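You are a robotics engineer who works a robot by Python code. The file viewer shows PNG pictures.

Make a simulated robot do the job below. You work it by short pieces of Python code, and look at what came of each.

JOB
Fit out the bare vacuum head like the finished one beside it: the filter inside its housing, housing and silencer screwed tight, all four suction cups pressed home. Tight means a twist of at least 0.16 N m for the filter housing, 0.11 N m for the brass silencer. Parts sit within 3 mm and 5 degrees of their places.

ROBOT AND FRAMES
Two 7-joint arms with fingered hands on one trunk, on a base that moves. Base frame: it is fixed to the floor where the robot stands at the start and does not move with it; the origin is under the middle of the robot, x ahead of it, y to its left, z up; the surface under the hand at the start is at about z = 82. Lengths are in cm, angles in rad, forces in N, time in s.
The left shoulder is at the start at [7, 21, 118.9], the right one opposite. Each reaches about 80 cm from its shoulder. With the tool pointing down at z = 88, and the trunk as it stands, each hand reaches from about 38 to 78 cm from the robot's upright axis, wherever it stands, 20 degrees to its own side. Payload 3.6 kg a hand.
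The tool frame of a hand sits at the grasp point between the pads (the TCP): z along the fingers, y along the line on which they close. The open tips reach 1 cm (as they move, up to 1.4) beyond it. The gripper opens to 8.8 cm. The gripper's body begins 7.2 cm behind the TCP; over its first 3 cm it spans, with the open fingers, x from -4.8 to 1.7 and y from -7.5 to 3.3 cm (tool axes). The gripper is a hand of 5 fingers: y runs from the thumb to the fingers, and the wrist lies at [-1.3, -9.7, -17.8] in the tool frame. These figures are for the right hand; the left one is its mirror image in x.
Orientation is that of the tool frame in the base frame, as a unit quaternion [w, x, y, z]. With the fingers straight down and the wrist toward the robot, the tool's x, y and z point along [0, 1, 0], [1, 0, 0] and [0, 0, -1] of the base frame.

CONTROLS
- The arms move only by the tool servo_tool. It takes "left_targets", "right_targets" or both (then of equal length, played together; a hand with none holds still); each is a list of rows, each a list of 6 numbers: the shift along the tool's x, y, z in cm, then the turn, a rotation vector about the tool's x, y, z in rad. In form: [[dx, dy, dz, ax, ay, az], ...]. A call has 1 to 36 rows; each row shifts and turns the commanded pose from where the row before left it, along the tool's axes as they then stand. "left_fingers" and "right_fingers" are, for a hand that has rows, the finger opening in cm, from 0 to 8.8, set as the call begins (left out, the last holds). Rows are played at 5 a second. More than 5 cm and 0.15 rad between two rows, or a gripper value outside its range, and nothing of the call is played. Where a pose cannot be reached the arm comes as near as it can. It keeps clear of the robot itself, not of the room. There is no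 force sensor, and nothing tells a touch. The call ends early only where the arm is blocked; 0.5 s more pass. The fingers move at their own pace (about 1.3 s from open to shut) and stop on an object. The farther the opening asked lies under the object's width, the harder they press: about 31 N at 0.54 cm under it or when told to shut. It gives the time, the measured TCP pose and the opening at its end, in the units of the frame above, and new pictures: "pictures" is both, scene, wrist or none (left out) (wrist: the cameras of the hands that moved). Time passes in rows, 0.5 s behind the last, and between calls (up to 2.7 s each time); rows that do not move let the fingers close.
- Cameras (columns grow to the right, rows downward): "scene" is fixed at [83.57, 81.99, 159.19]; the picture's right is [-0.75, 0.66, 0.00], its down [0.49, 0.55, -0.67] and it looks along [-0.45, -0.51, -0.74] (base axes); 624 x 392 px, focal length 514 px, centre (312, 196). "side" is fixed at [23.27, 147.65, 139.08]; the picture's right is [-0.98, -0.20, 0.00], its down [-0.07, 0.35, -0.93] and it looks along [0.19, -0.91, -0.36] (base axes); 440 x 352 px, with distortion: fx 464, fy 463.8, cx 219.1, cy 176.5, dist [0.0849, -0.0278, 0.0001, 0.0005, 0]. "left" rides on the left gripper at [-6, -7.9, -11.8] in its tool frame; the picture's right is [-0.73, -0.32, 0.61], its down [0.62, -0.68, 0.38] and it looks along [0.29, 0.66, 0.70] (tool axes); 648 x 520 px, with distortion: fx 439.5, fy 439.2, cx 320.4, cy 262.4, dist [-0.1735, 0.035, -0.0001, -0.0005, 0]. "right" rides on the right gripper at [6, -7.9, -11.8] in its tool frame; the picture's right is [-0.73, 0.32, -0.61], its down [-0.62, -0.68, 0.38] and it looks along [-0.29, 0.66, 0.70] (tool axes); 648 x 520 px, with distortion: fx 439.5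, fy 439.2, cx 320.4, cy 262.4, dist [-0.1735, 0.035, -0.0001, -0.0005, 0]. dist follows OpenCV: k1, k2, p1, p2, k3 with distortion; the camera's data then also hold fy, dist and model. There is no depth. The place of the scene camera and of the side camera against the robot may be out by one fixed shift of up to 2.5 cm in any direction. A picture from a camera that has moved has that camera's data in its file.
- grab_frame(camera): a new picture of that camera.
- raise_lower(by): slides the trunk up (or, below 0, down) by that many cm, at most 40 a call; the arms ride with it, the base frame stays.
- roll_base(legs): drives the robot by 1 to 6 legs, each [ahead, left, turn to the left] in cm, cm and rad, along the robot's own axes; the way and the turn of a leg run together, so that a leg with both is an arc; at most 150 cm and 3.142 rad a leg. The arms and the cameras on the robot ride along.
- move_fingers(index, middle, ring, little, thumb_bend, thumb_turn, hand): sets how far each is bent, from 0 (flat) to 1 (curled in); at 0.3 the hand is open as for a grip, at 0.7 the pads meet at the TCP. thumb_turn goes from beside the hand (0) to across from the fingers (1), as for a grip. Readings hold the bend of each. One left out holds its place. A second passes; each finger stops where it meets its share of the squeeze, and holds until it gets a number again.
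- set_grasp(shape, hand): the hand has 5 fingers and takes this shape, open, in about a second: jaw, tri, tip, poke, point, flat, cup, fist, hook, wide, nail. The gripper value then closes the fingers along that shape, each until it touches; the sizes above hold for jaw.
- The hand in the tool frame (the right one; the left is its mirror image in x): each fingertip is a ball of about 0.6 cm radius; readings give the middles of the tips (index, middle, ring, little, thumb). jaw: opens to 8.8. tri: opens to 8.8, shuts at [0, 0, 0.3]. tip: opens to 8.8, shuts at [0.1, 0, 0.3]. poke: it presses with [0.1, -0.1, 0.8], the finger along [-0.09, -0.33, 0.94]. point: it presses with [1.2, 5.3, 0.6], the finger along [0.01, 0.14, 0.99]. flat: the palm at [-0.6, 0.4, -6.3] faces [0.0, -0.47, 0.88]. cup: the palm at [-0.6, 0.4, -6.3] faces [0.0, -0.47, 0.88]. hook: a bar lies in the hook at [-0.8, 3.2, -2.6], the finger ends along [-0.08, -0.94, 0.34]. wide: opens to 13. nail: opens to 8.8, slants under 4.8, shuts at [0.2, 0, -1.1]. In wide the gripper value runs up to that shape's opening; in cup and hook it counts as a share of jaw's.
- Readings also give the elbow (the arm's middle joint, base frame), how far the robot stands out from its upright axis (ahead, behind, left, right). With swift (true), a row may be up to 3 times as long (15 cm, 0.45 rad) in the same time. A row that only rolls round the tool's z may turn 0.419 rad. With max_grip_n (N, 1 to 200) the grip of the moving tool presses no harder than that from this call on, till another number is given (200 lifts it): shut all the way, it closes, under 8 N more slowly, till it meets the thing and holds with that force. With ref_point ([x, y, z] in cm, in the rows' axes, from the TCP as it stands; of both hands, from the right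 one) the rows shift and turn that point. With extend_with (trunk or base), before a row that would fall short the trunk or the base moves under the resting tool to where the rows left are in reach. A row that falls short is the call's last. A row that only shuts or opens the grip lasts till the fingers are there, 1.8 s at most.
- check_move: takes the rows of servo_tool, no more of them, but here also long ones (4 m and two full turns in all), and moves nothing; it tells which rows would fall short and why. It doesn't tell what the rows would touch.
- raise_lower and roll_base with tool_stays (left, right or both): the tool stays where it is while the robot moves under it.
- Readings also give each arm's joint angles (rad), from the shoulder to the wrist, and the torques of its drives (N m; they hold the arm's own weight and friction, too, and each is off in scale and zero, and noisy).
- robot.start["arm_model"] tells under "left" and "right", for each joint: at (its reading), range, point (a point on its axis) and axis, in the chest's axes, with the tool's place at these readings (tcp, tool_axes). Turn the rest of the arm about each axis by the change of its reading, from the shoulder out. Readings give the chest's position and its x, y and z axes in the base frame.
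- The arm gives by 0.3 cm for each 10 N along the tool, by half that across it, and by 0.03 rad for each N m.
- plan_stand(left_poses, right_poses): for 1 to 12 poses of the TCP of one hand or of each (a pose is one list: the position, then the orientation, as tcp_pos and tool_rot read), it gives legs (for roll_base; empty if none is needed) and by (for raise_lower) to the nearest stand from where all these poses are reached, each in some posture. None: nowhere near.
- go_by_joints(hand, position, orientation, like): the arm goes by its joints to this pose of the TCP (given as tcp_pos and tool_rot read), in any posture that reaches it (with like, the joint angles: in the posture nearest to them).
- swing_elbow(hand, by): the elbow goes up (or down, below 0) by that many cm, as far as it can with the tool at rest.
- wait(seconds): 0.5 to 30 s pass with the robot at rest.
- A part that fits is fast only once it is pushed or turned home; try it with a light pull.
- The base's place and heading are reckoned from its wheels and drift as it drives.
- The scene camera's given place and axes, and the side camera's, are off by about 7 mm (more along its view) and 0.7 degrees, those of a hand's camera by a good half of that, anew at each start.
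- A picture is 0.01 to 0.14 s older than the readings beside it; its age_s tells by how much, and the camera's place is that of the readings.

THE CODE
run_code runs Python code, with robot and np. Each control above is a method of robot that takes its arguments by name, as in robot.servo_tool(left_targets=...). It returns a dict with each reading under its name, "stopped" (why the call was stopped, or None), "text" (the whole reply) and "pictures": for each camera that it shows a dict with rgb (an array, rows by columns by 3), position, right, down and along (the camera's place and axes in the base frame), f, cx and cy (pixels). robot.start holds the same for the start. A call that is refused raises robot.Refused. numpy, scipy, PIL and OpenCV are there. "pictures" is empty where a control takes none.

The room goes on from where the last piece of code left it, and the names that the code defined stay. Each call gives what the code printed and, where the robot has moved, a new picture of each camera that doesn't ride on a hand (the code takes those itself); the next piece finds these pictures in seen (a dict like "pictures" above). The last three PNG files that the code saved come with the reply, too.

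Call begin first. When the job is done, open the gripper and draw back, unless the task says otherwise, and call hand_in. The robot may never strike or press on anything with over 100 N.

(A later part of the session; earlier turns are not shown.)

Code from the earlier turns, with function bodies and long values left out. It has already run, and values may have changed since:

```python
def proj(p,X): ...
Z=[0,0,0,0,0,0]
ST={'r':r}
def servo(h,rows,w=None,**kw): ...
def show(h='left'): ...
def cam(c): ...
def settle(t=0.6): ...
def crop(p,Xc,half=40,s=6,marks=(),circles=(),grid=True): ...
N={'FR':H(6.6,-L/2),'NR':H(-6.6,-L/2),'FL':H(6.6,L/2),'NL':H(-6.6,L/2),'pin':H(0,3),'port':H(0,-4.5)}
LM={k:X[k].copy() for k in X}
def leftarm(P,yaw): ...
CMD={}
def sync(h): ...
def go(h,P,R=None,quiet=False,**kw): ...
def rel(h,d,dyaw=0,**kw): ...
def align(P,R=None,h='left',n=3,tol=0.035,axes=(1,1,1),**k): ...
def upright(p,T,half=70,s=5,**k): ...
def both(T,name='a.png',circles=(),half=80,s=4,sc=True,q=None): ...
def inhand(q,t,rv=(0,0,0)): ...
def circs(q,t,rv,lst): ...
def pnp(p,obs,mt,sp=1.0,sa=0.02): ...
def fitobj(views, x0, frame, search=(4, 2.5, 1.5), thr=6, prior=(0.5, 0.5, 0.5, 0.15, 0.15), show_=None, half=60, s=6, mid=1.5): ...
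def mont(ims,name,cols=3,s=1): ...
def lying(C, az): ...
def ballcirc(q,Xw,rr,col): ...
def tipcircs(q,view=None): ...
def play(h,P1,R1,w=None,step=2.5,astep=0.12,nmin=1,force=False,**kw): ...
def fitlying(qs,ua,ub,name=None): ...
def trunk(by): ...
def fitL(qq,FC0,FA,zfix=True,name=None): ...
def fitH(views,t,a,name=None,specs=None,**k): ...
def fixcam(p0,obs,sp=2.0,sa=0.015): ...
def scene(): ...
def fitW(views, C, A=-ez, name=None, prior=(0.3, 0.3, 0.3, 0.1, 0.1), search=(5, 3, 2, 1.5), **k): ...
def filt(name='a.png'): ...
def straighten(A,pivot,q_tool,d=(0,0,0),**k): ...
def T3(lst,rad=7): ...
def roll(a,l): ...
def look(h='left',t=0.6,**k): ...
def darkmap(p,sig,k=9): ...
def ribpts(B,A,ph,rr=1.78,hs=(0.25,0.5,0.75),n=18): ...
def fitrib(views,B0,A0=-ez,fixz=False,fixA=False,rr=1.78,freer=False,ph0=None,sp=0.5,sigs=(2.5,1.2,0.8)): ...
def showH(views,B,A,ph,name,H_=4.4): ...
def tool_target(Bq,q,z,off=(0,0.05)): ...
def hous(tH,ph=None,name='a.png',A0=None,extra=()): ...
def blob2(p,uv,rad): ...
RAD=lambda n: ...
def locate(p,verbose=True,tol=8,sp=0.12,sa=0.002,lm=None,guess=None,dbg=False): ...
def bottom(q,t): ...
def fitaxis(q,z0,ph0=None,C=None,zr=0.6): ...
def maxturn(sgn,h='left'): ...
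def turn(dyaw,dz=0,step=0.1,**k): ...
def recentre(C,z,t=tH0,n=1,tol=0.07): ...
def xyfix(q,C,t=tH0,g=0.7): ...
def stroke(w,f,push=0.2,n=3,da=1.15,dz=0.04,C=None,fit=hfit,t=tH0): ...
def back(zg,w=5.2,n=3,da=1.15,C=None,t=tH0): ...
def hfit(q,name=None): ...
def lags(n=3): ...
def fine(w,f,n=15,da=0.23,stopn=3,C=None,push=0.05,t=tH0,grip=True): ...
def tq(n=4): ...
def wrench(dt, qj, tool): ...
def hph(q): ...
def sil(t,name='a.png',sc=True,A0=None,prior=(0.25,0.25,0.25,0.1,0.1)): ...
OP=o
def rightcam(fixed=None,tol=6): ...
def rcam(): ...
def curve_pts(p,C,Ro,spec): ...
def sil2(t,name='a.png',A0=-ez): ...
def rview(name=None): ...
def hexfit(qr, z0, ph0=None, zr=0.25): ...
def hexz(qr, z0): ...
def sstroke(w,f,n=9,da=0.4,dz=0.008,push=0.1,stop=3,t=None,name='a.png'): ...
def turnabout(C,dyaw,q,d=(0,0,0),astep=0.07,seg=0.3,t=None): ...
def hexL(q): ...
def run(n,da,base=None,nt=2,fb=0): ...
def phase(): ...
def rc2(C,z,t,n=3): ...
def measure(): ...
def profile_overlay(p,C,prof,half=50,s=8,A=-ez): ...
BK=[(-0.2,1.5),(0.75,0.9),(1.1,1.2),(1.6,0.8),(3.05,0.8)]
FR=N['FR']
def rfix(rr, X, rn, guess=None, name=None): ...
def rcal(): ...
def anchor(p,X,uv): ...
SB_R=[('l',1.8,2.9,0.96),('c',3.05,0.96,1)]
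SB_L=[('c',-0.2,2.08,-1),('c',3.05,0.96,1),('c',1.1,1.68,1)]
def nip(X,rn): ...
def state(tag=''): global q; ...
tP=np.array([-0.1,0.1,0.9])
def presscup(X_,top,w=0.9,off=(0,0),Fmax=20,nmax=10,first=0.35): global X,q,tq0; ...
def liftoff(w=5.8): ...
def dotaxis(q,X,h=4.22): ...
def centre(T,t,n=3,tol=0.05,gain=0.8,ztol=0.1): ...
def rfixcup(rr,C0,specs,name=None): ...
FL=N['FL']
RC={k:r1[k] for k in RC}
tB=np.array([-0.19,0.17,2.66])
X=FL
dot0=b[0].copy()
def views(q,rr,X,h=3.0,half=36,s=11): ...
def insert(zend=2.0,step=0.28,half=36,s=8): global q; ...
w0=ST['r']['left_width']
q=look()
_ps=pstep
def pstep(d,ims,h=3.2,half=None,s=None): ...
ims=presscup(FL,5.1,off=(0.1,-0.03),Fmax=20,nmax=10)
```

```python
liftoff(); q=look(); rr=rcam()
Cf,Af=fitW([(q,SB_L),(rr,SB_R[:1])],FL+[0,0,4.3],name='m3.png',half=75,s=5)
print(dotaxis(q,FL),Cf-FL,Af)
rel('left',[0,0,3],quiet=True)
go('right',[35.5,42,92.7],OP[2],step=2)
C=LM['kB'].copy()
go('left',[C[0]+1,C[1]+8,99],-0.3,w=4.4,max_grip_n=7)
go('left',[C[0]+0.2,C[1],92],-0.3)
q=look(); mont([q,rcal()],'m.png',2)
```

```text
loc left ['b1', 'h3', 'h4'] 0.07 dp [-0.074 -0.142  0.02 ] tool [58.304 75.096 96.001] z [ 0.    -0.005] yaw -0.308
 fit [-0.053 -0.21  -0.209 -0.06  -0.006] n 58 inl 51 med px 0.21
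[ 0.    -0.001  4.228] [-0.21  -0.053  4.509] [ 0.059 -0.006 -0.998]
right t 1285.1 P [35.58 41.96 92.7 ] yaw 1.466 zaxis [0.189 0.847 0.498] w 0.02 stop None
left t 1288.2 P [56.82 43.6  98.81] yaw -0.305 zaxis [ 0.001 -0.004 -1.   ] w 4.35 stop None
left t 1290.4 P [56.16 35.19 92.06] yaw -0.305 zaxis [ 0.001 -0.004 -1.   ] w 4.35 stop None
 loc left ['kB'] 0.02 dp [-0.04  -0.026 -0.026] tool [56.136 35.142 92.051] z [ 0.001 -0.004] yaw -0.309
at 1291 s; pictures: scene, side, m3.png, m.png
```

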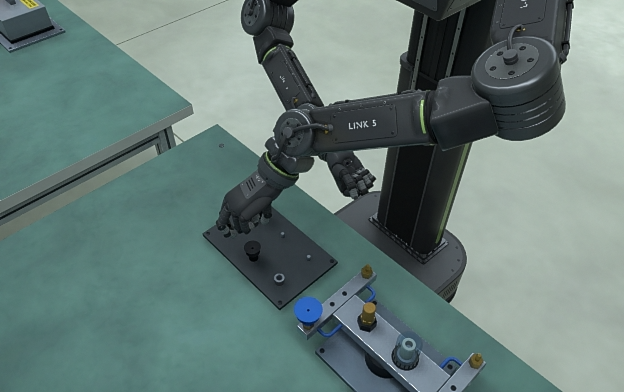

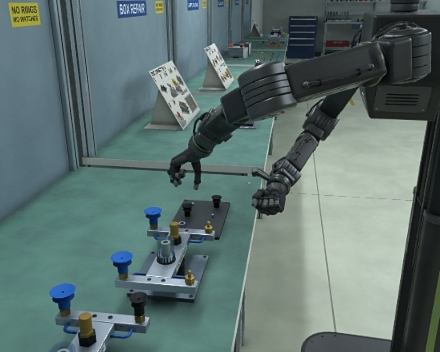

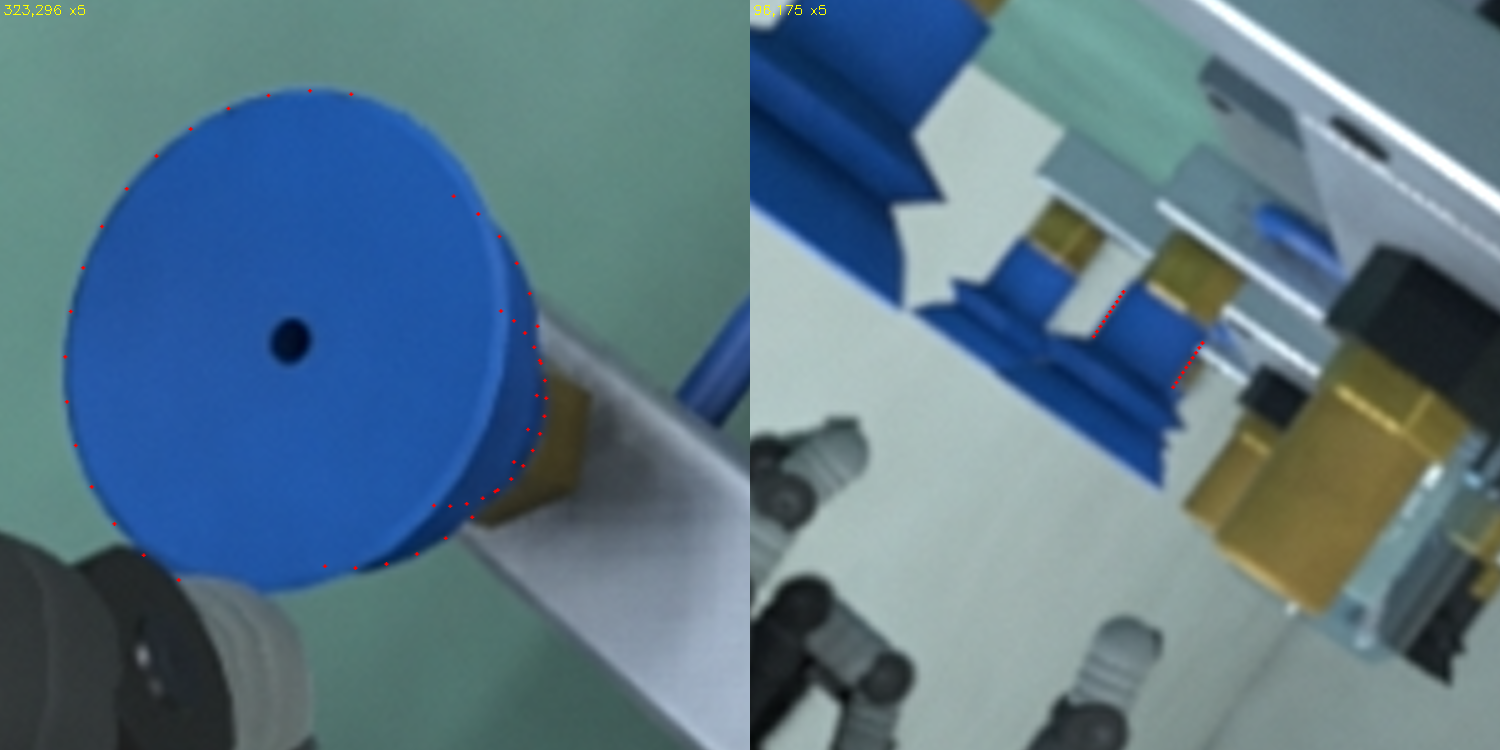

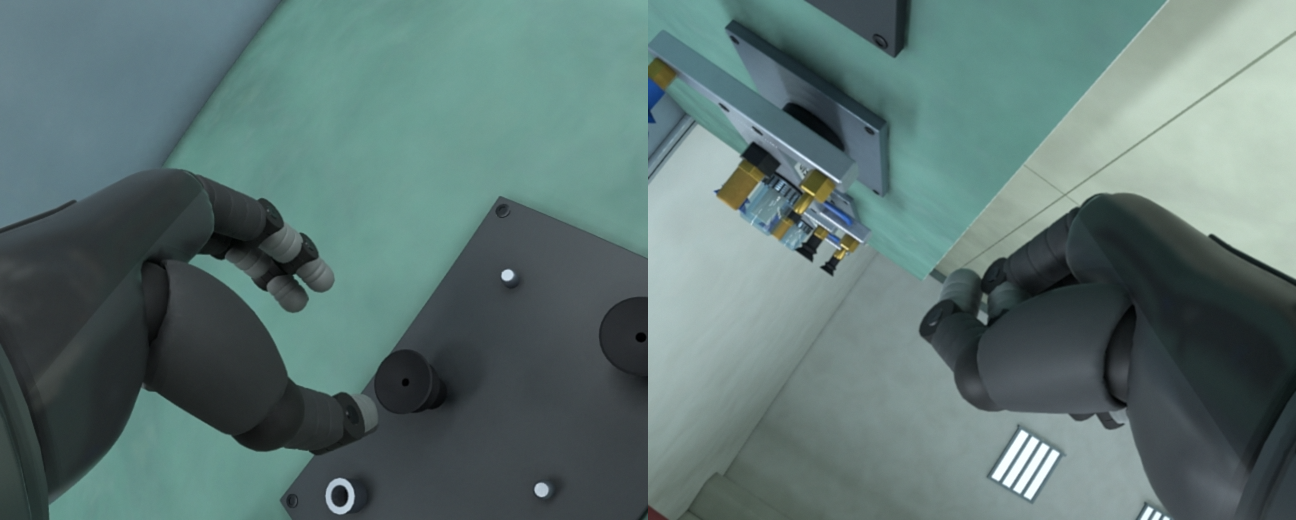

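```python
tC=np.array([-0.15,0.18,0])
go('left',[C[0]+0.1,C[1]+0.3,88.5],-0.3)
q=centre([C[0],C[1],88.4],tC,tol=0.07)
rel('left',[0,0,-1.7],step=0.6,quiet=True)
q=centre([C[0],C[1],86.7],tC,n=1)
rel('left',[0,0,-1.45],step=0.5,quiet=True)
q=centre([C[0],C[1],85.22],tC,n=3,tol=0.07); show('left')
mont([q['rgb'],profile_overlay(q,C,BK,half=65,s=4),upright(scene(),C-[0,0,1],32,8)],'m.png',3)
```

```text
left t 1291.9 P [56.2  35.78 88.52] yaw -0.307 zaxis [ 0.001 -0.004 -1.   ] w 4.35 stop None
  err [ 0.011 -0.136 -0.046] n 1
  err [-0.096  0.002  0.121] n 1
  err [ 0.062 -0.011  0.011] n 1
  err [-0.047  0.039 -0.007] n 1
  err [-0.016 -0.006 -0.035] n 1
left t 1302.2 P [56.1  35.66 85.38] yaw -0.305 zaxis [ 0.001 -0.004 -1.   ] w 4.35 stop None
at 1302 s; pictures: scene, side, m.png
```

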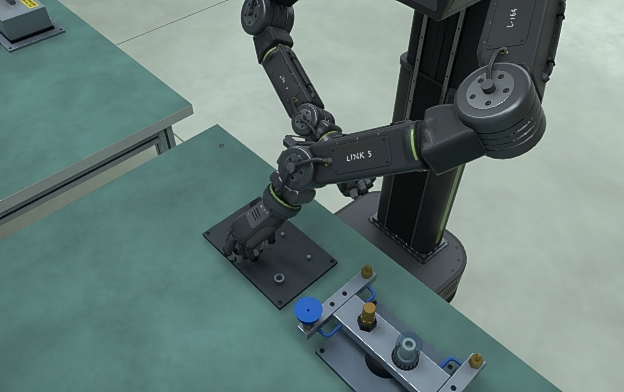

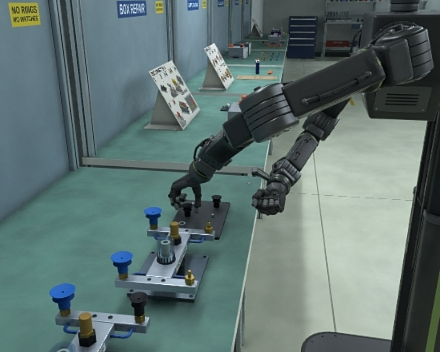

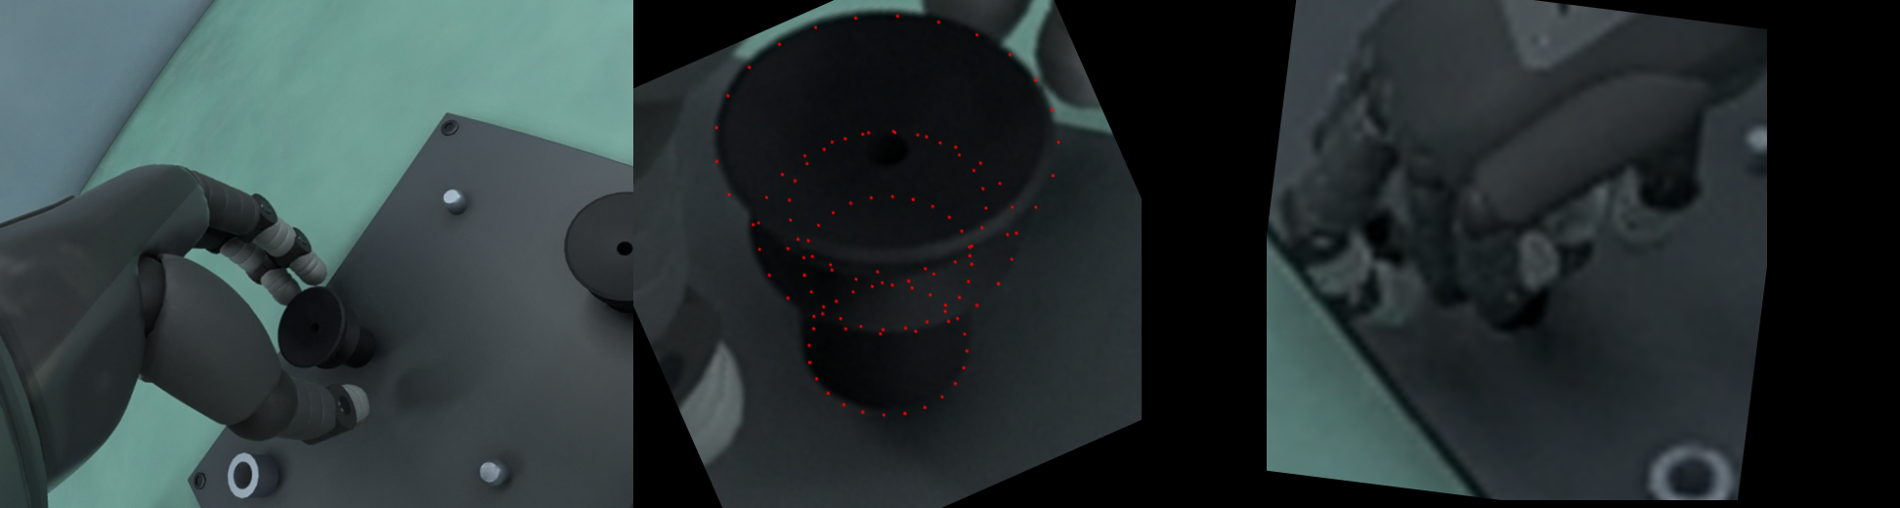

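```python
LM.pop('kB'); print(proj(q,C))
ims=[]
for w in (3.2,2.6,2.25):
    servo('left',[Z]*4,w=w,max_grip_n=7); r=settle(0.5); print(w,r['left_width'],np.array(r['left_fingertips'])[[0,1,4]].tolist())
    p=cam('left'); ims.append(np.clip(crop(p,(330,340),70,4)*2.0,0,255).astype(np.uint8)); print(blob2(p,np.array([322,335.]),12))
mont(ims,'m.png',3)
```

```text
[321.618 335.237]
3.2 3.2 [[-0.66, 2.21, 0.32], [0.77, 2.26, 0.35], [-0.01, -2.4, 0.31]]
(array([321.725, 335.364]), 68.34375, 0.9812845853172514)
2.6 2.52 [[-0.69, 1.94, 0.28], [0.74, 1.88, 0.38], [-0.05, -1.94, 0.19]]
(array([321.419, 334.477]), 67.0, 0.9885737884694948)
2.25 2.31 [[-0.68, 1.73, 0.39], [0.72, 1.71, 0.37], [0.05, -1.78, 0.18]]
(array([321.358, 334.509]), 66.84375, 0.9921261650517301)
at 1307 s; pictures: scene, side, m.png
```

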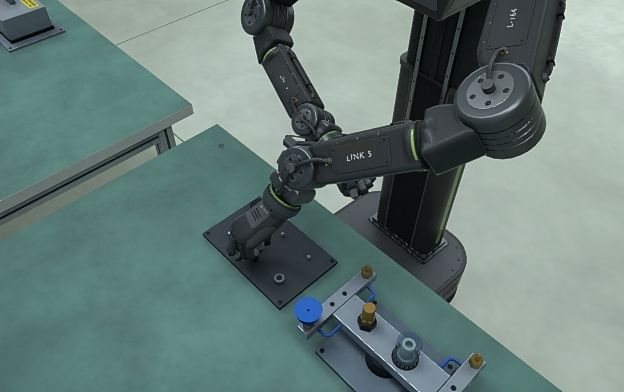

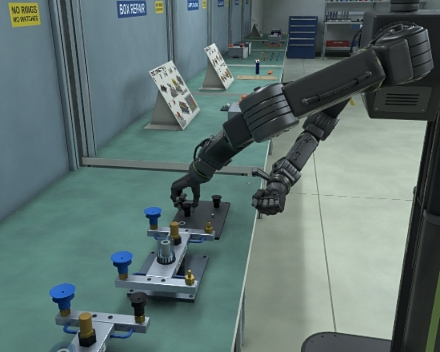

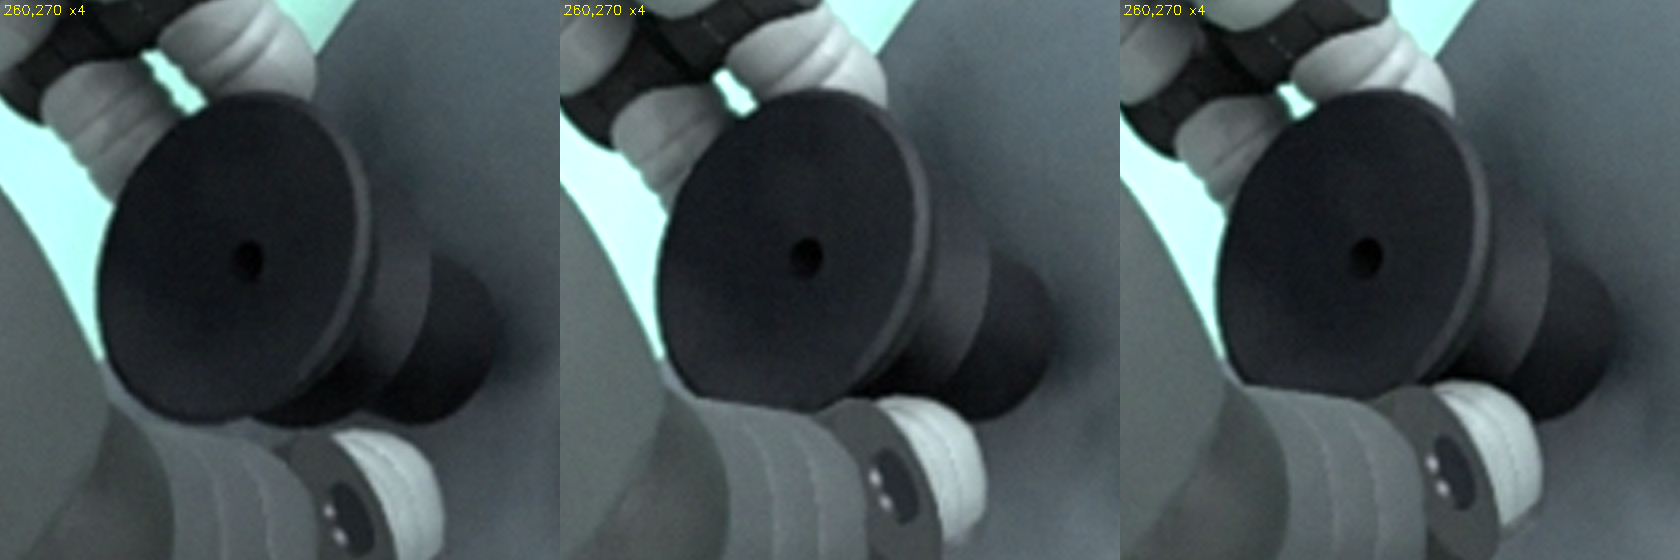

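```python
def br(im,g=2.0): return np.clip(im*g,0,255).astype(np.uint8)
servo('left',[Z]*4,w=1.9,max_grip_n=7); r=settle(0.6); print(r['left_width'],np.array(r['left_fingertips'])[[0,1,4]].tolist())
p=cam('left'); b=blob2(p,np.array([321,334.]),12); print(b); ims=[br(crop(p,(330,340),70,4))]
rel('left',[0,0,0.5],step=0.25,quiet=True); r=settle(0.6); p=cam('left'); print(blob2(p,b[0],12),r['left_width'],np.array(r['left_fingertips'])[[0,1,4]].tolist()); ims.append(br(crop(p,(330,340),70,4)))
mont(ims,'m.png',3)
```

```text
1.86 [[-0.71, 1.61, 0.37], [0.76, 1.38, 0.28], [-0.01, -1.57, 0.24]]
(array([321.473, 332.575]), 59.1875, 0.9795981305367544)
(array([321.433, 332.084]), 63.75, 0.9876385486489739) 2.0 [[-0.84, 1.6, 0.29], [0.76, 1.38, 0.28], [0.06, -1.5, 0.21]]
at 1311 s; pictures: scene, side, m.png
```

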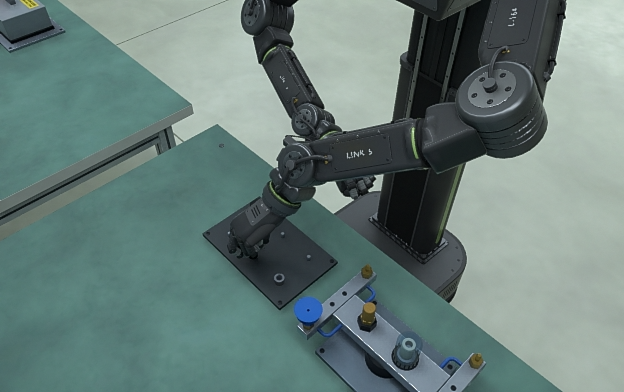

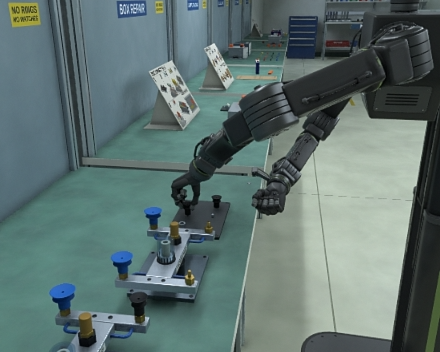

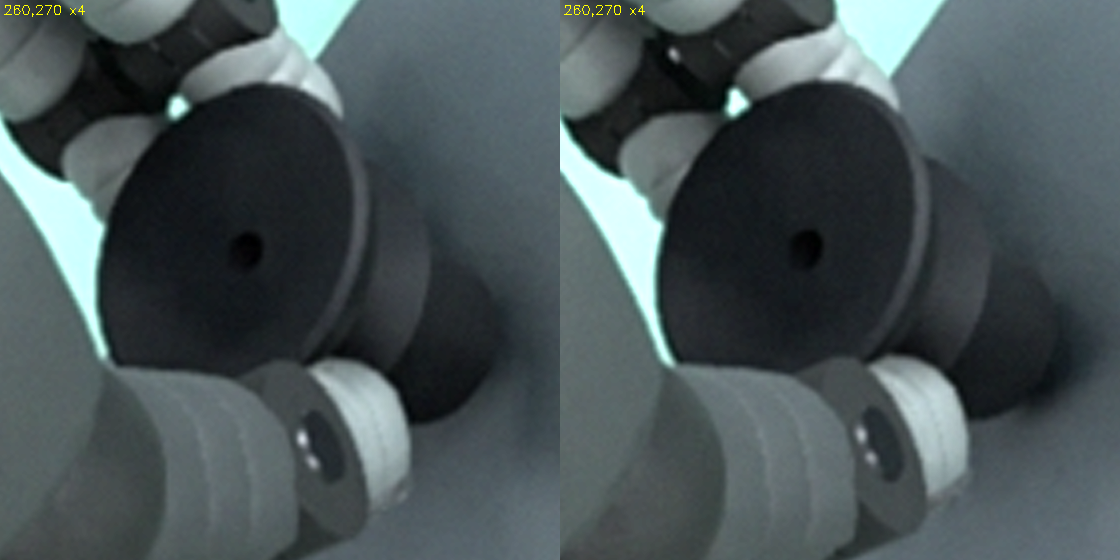

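```python
servo('left',[Z]*4,w=1.58,max_grip_n=7); r=settle(1.0); p=cam('left'); print(blob2(p,b[0],12),r['left_width'],np.array(r['left_fingertips'])[[0,1,4]].tolist()); ims=[br(crop(p,(330,340),70,4))]
rel('left',[0,0,1.8],step=0.4,quiet=True); r=settle(1.5); p=cam('left'); print(blob2(p,b[0],12),r['left_width'],np.array(r['left_fingertips'])[[0,1,4]].tolist()); ims.append(br(crop(p,(330,340),70,4)))
mont(ims,'m.png',3)
```

```text
(array([321.973, 332.465]), 60.59375, 0.9938213633887578) 1.9 [[-0.7, 1.51, 0.34], [0.76, 1.38, 0.28], [0.06, -1.5, 0.21]]
(array([321.933, 332.579]), 62.90625, 0.9969693973939989) 1.9 [[-0.7, 1.51, 0.34], [0.66, 1.28, 0.34], [0.06, -1.5, 0.21]]
at 1317 s; pictures: scene, side, m.png
```

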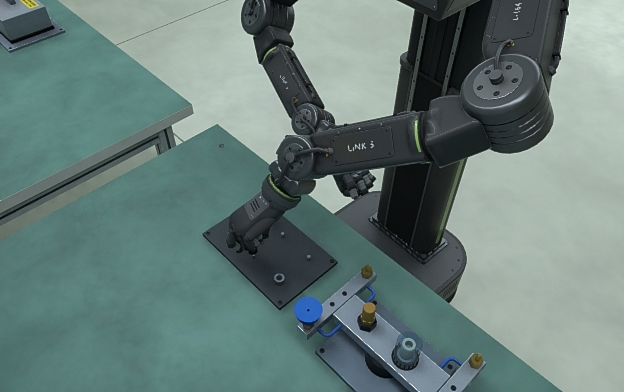

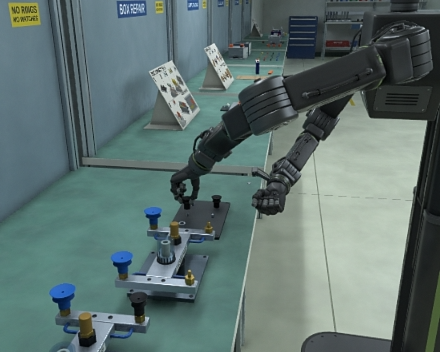

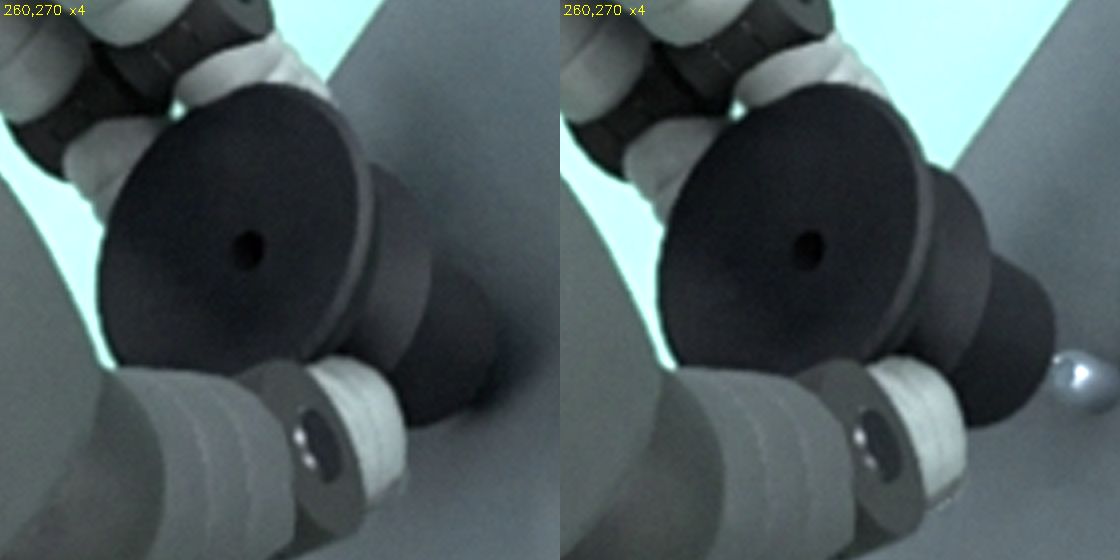

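```python
NR=N['NR']; NL=N['NL']
LM['cFR']=FR+[0,0,4.2]; LM['cFL']=FL+[0,0,4.22]
rel('left',[0,0,10.0],step=1.2,quiet=True)
go('left',[NR[0]-0.2,NR[1]+0.1,97.6],-0.3,step=1.5)
go('left',[NR[0]-0.2,NR[1]+0.1,95.8],-0.3,step=0.7)
q=look(dbg=True); b=blob2(q,b[0],12); print(b,ST['r']['left_width'])
r1=rcal()
mont([q['rgb'],r1['rgb']],'m.png',2)
mont([crop(r1,NR+[0,0,1.5],35,10,circles=nip(NR,0.36)),crop(q,NR+[0,0,1.2],35,10,circles=nip(NR,0.36))],'m2.png')
```

```text
left t 1322.6 P [46.11 53.85 97.53] yaw -0.307 zaxis [ 0.002 -0.006 -1.   ] w 1.88 stop None
left t 1323.6 P [46.03 53.78 95.74] yaw -0.305 zaxis [-0.001 -0.006 -1.   ] w 1.88 stop None
b2 [-1.227  1.237] 0.9888633578086595 0.9989707742994289
 loc left ['b2'] 0.06 dp [ 0.    -0.089 -0.021] tool [45.981 53.74  95.679] z [ 0.001 -0.005] yaw -0.308
(array([322.707, 332.003]), 62.0, 0.9935645929120661) 1.81
at 1324 s; pictures: scene, side, m.png, m2.png
```

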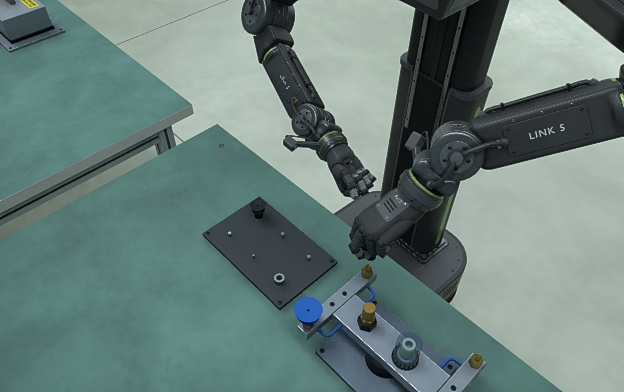

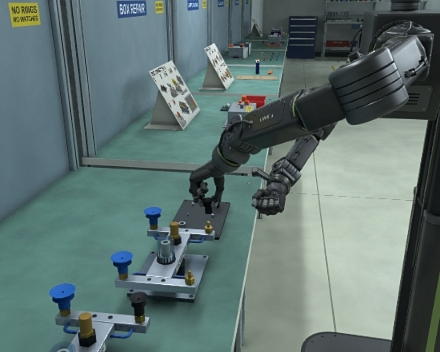

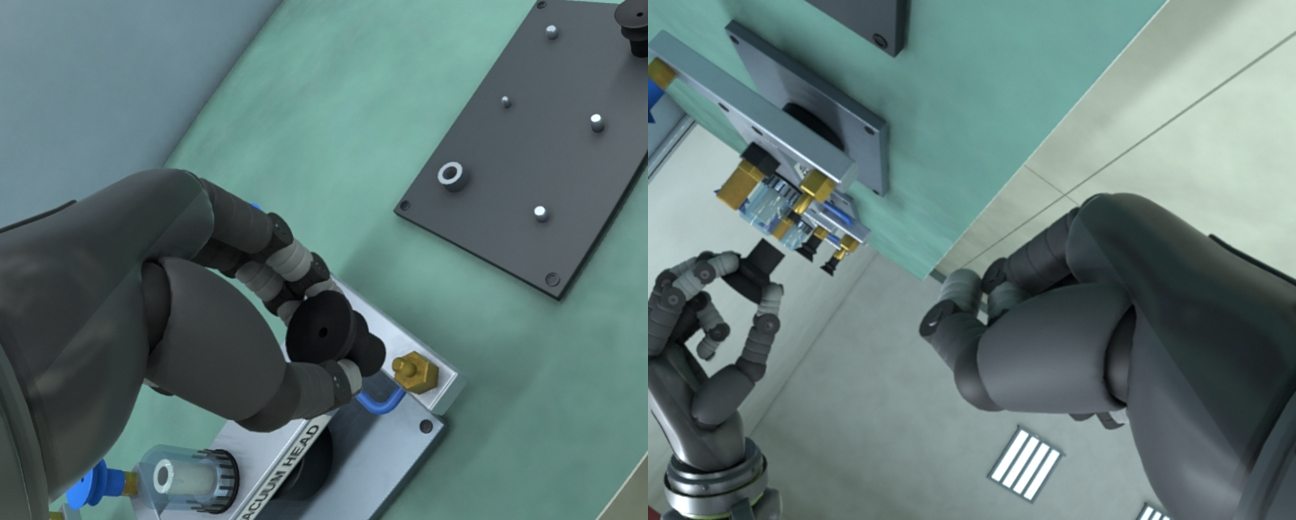

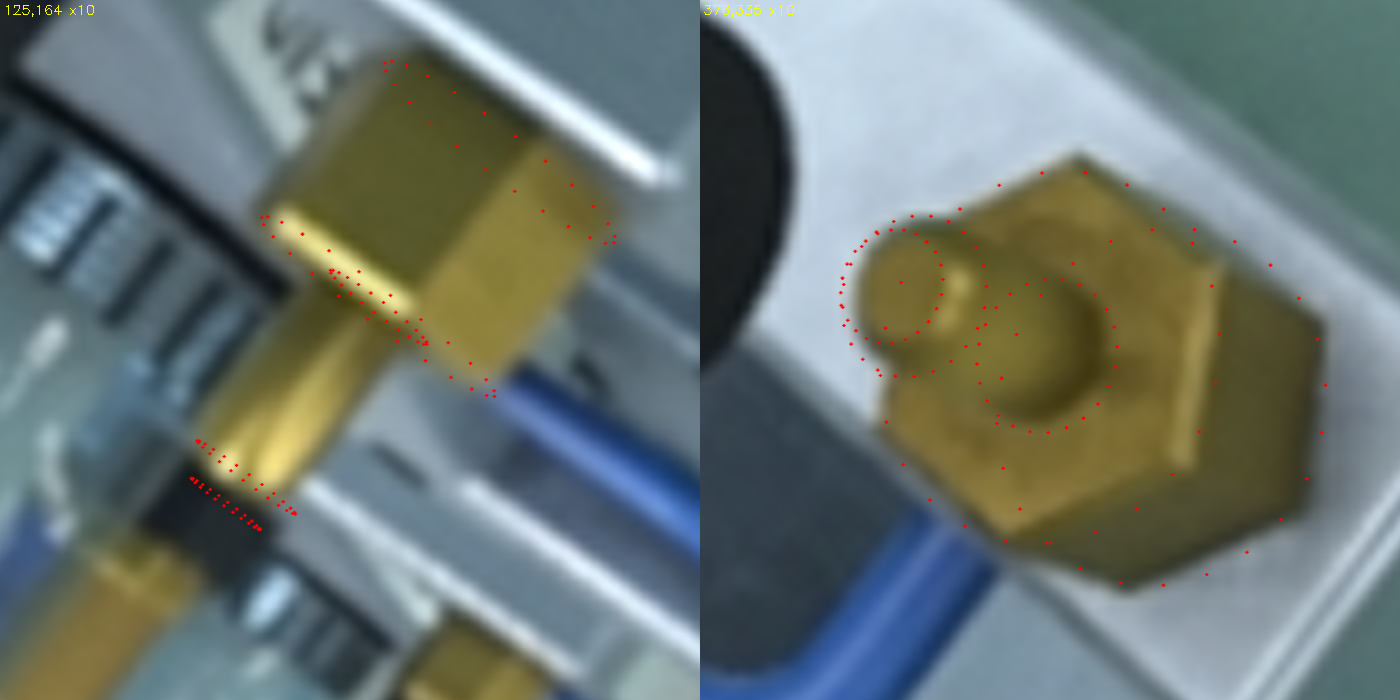

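```python
r1=anchor(r1,NR+[0,0,1.2],proj(r1,NR+[0,0,1.2])+[0.1,-1.0]); RC={k:r1[k] for k in RC}
SK_L=[('c',-0.2,1.48,-1),('c',3.05,0.81,1),('c',1.1,1.22,1)]
SK_R=[('l',1.8,2.9,0.81),('c',3.05,0.81,-1)]
P,R=q['tool']; Cd=P+R@np.array([-0.23,0.22,-0.4])
Cf,Af=fitW([(q,SK_L),(r1,SK_R)],Cd,name='m3.png',half=65,s=6,search=(7,4,2.5,1.5))
print(Cf,Af,'in tool',R.T@(Cf-P),R.T@Af,'bottom',R.T@(Cf+3.05*Af-P), proj(q,Cf),b[0])
```

```text
anchor [-0.029  0.014  0.051]
 fit [-0.045 -0.035 -0.039  0.014  0.035] n 72 inl 59 med px 0.25
[46.085 53.411 96.12 ] [-0.014  0.035 -0.999] in tool [-0.284  0.2   -0.438] [ 0.034 -0.026  0.999] bottom [-0.181  0.12   2.609] [321.798 331.561] [322.707 332.003]
at 1324 s; pictures: m3.png
```

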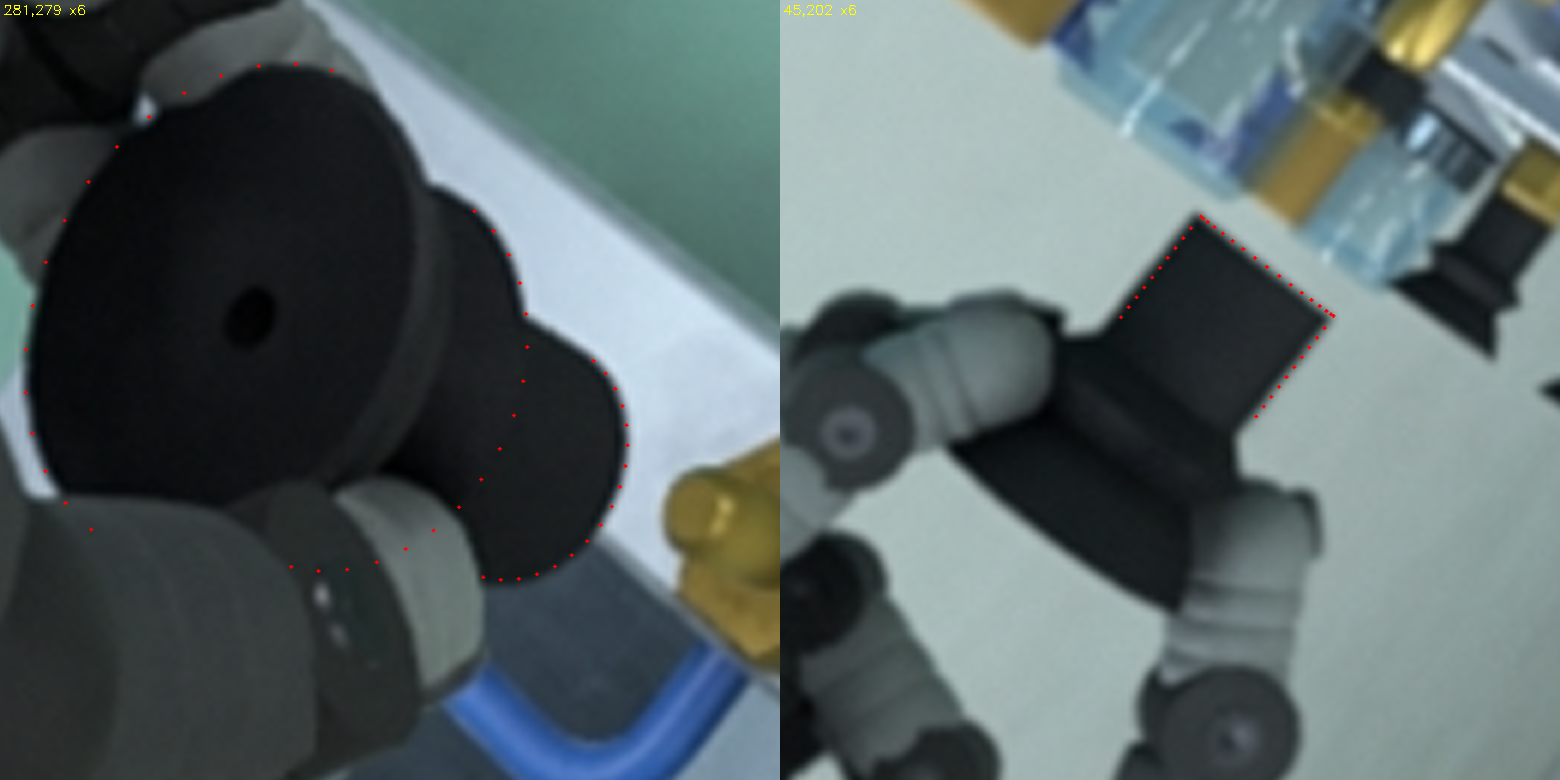

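```python
tB=np.array([-0.17,0.15,2.62]); X=NR; dot0=b[0].copy()
def centre(T,t,n=3,tol=0.05,gain=0.8,ztol=0.1):
    for i in range(n+1):
        for k in range(3):
            q=look(t=0.5,verbose=False)
            if q['nobs']>=1: break
        e=np.array(T)-bottom(q,t);print('  err',e,'n',q['nobs'])
        if q['nobs']<1: print('no landmarks');break
        if i==n or (np.abs(e[:2]).max()<tol and abs(e[2])<ztol):break
        if np.abs(e).max()>1.5: print('too big');break
        rel('left',e*gain,quiet=True,step=0.3)
    return q
Bt=bottom(q,tB)
straighten(Af,Bt,P,d=(X[0]-Bt[0],X[1]-Bt[1],-1.5),step=0.5)
q=centre([X[0],X[1],91.05],tB,n=4,gain=0.7); print(blob2(q,dot0,12))
views(q,rcam(),X,half=57,s=7)
```

```text
left t 1325.6 P [46.1  53.74 94.12] yaw -0.308 zaxis [ 0.013 -0.045 -0.999] w 1.81 stop None
  err [-0.024  0.075 -0.425] n 2
  err [-0.134 -0.012 -0.103] n 1
  err [ 0.059 -0.052  0.015] n 1
  err [-0.005  0.042  0.003] n 1
(array([323.501, 332.768]), 67.0, 0.9947164321133488)
at 1330 s; pictures: scene, side, m2.png
```

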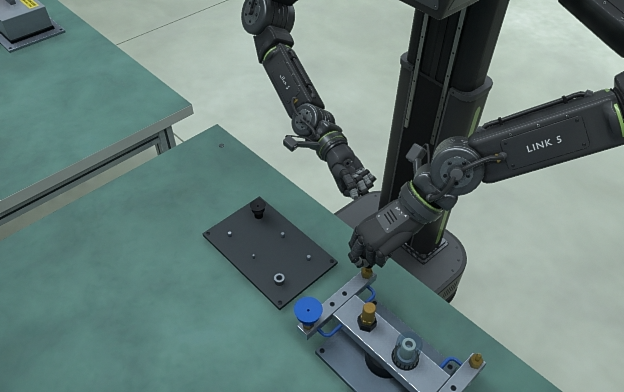

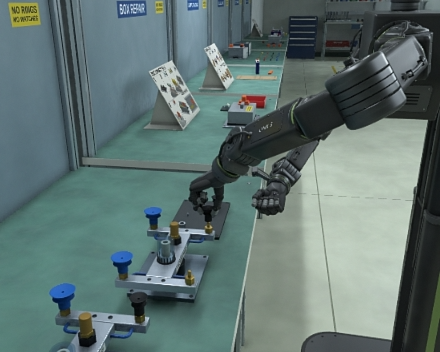

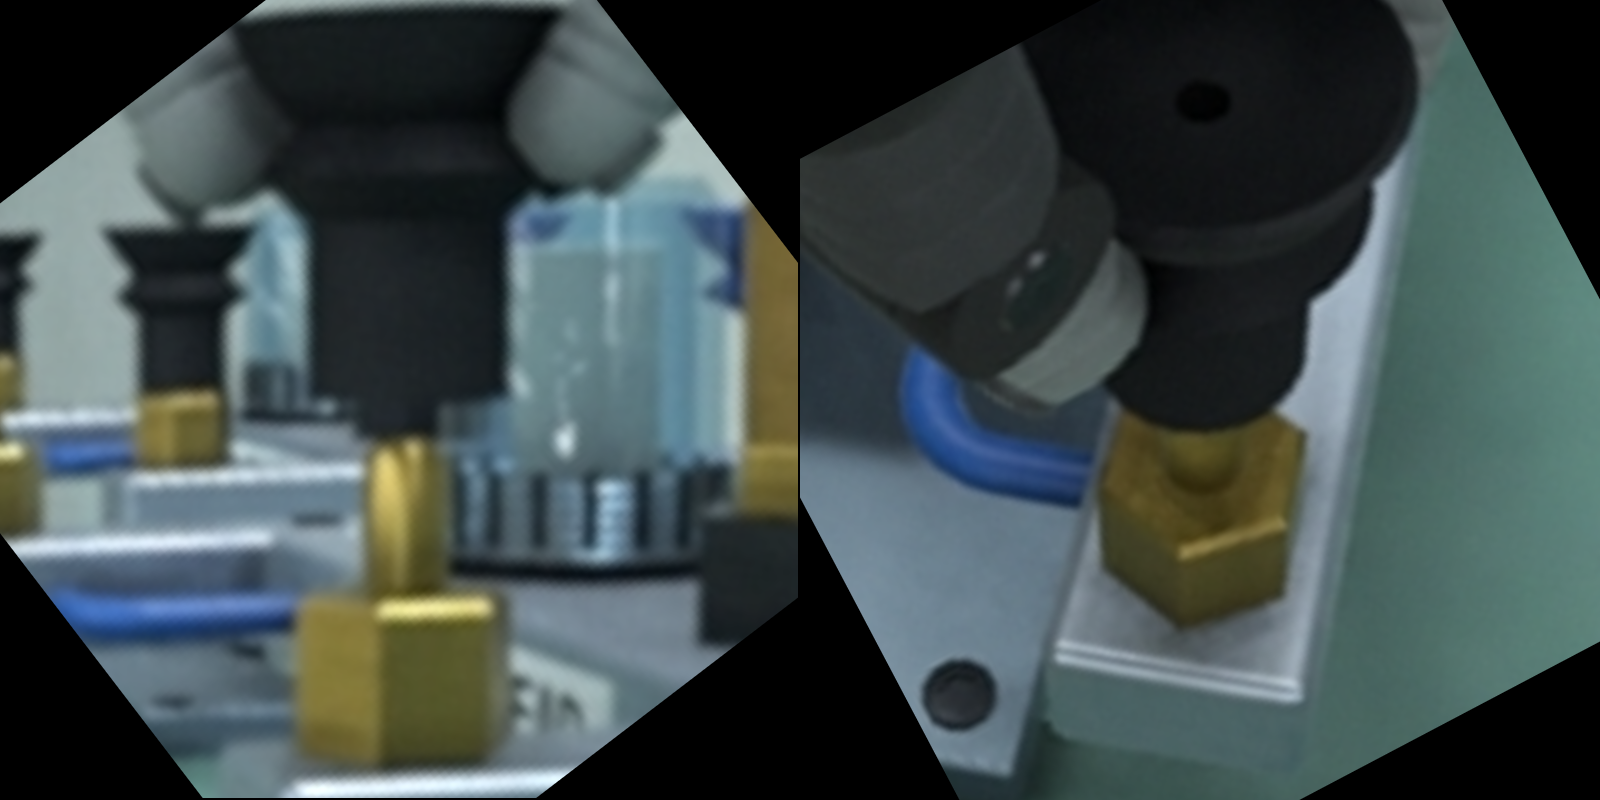

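```python
dot0=blob2(q,dot0,12)[0]; tB=tB+np.array([0.01,0.03,0.03])
ims=insert(zend=1.95,half=57,s=5); mont(ims[-3:],'m2.png',3)
```

```text
bottom [ 0.038 -0.042  2.98 ] cmdz 93.93 dot [-0.004 -0.016] w 1.69 n 1
 bottom [-0.085 -0.087  2.712] cmdz 93.65 dot [-0.673 -0.564] w 1.78 n 1
 bottom [-0.148 -0.088  2.529] cmdz 93.37 dot [-0.526 -1.247] w 1.77 n 1
 bottom [0.059 0.053 2.151] cmdz 93.09 dot [-1.738 -0.692] w 1.82 n 1
 bottom [-0.02  -0.015  2.121] cmdz 92.84 dot [-1.537 -1.321] w 1.8 n 1
 bottom [-0.015 -0.011  2.027] cmdz 92.62 dot [-1.672 -1.169] w 1.8 n 1
at 1337 s; pictures: scene, side, m2.png
```

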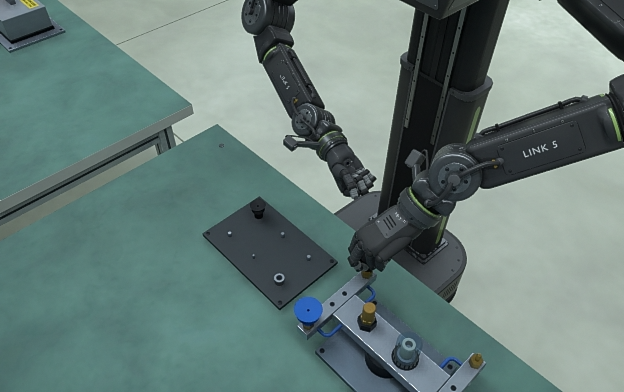

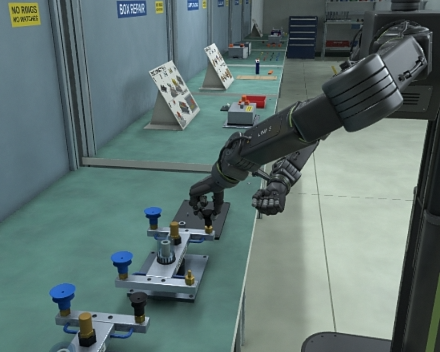

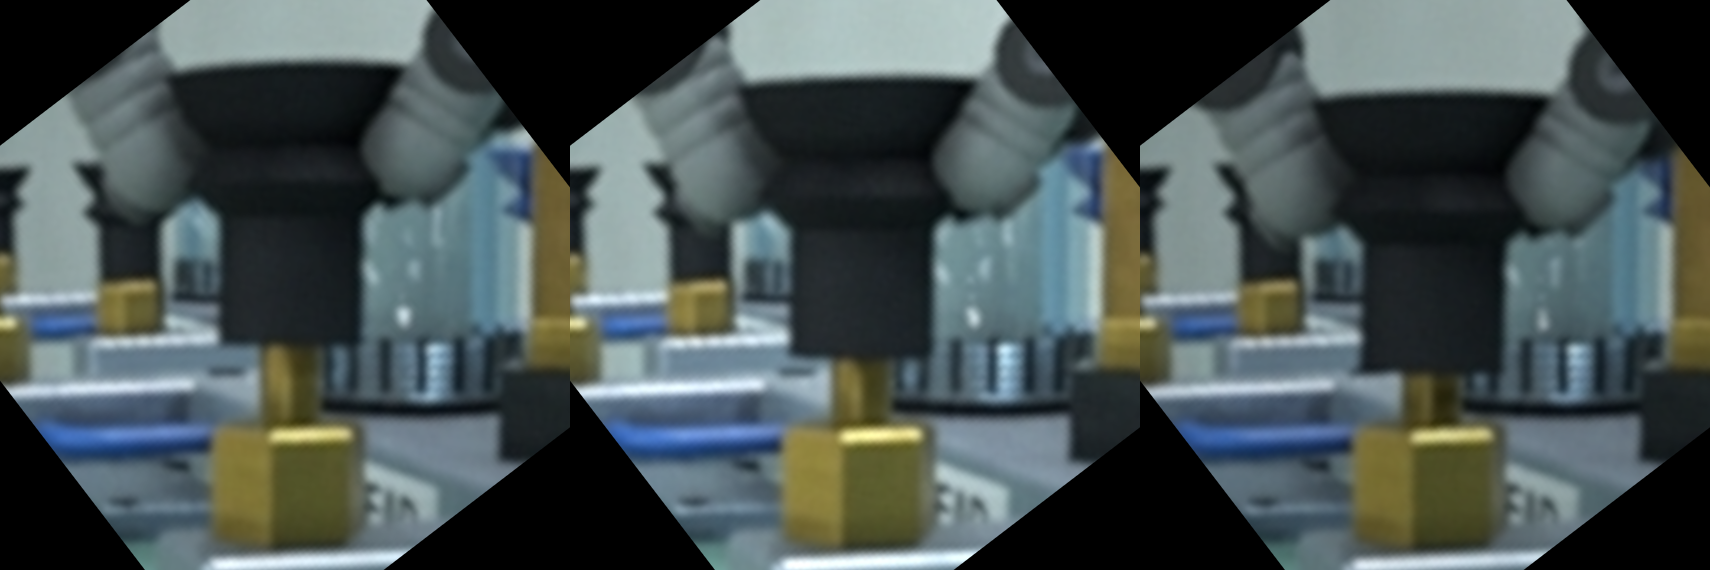

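```python
rel('left',[0,0,-0.25],quiet=True,step=0.15); state(); ims=[upright(rcam(),X+[0,0,3],57,5)]
servo('left',[Z]*4,w=2.5); settle(0.5)
servo('left',[Z]*5,w=4.4); state(); ims.append(upright(rcam(),X+[0,0,3],57,5))
rel('left',[0,0,4.0],quiet=True,step=0.8); go('left',CMD['left'][0]+[0,-0.1,0],-0.3,quiet=True)
q=look(); ims.append(upright(rcam(),X+[0,0,3],57,5)); mont(ims,'m2.png',3); print(dotaxis(q,X,4.75))
```

```text
bottom [ 0.033 -0.002  1.795] cmdz 92.37 dot [-1.907 -1.45 ] w 1.91 n 1
 bottom [0.09  0.048 1.498] cmdz 92.37 dot [-4.73  -3.095] w 4.36 n 1
 loc left ['b2', 'h1', 'cFL'] 0.28 dp [-0.112  0.006 -0.076] tool [46.159 53.615 96.077] z [-0.002 -0.012] yaw -0.309
[-0.017  0.052  4.915]
at 1345 s; pictures: scene, side, m2.png
```

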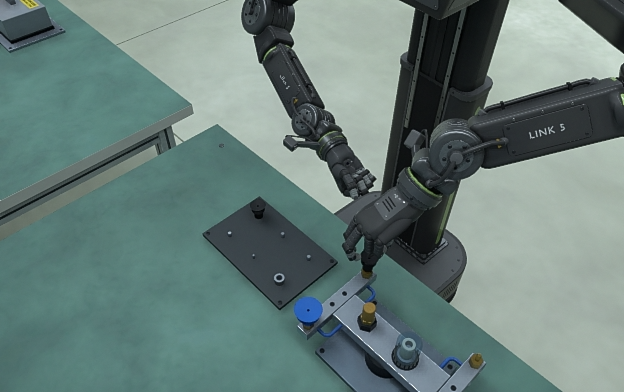

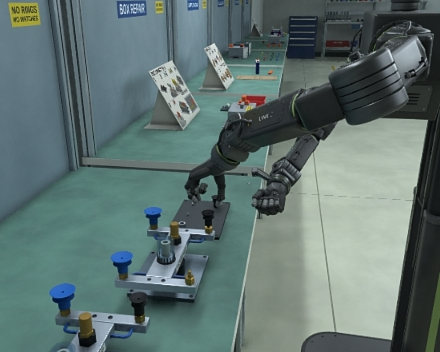

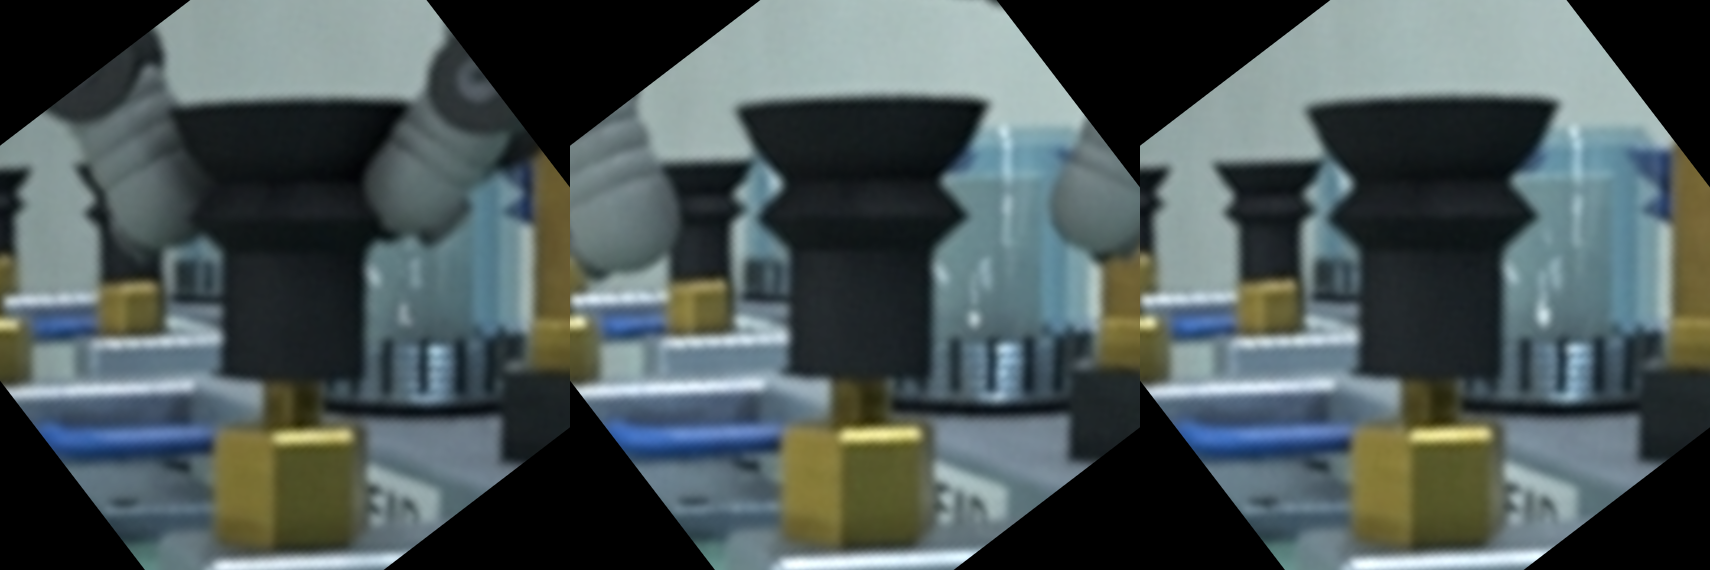

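```python
servo('left',[Z]*6,w=1.5,max_grip_n=31); servo('left',[Z]*5,w=0.42); r=settle(0.6); print(r['left_width'],r['left_fingertips'])
q=look(); e=X+[0,0,5.7]-bottom(q,tP); print(e); rel('left',e,quiet=True,step=0.5)
q=centre(X+[0,0,5.7],tP,n=3); rr=rcam()
mont([br(crop(q,X+[0,0,4.9],66,6),1.6),upright(rr,X+[0,0,4.5],66,6)],'m.png',2)
```

```text
0.29 [[-0.77, 0.77, 0.44], [0.78, 0.78, 0.34], [2.03, -0.54, -4.64], [3.09, -0.65, -5.25], [0.05, -0.91, 0.27]]
 loc left ['b2'] 0.09 dp [-0.133 -0.036 -0.061] tool [46.139 53.583 96.093] z [-0.002 -0.011] yaw -0.310
[-0.011 -0.044 -1.456]
  err [ 0.019 -0.052 -0.063] n 1
  err [ 0.009 -0.056  0.02 ] n 1
  err [ 0.012 -0.045  0.024] n 1
at 1354 s; pictures: scene, side, m.png
```

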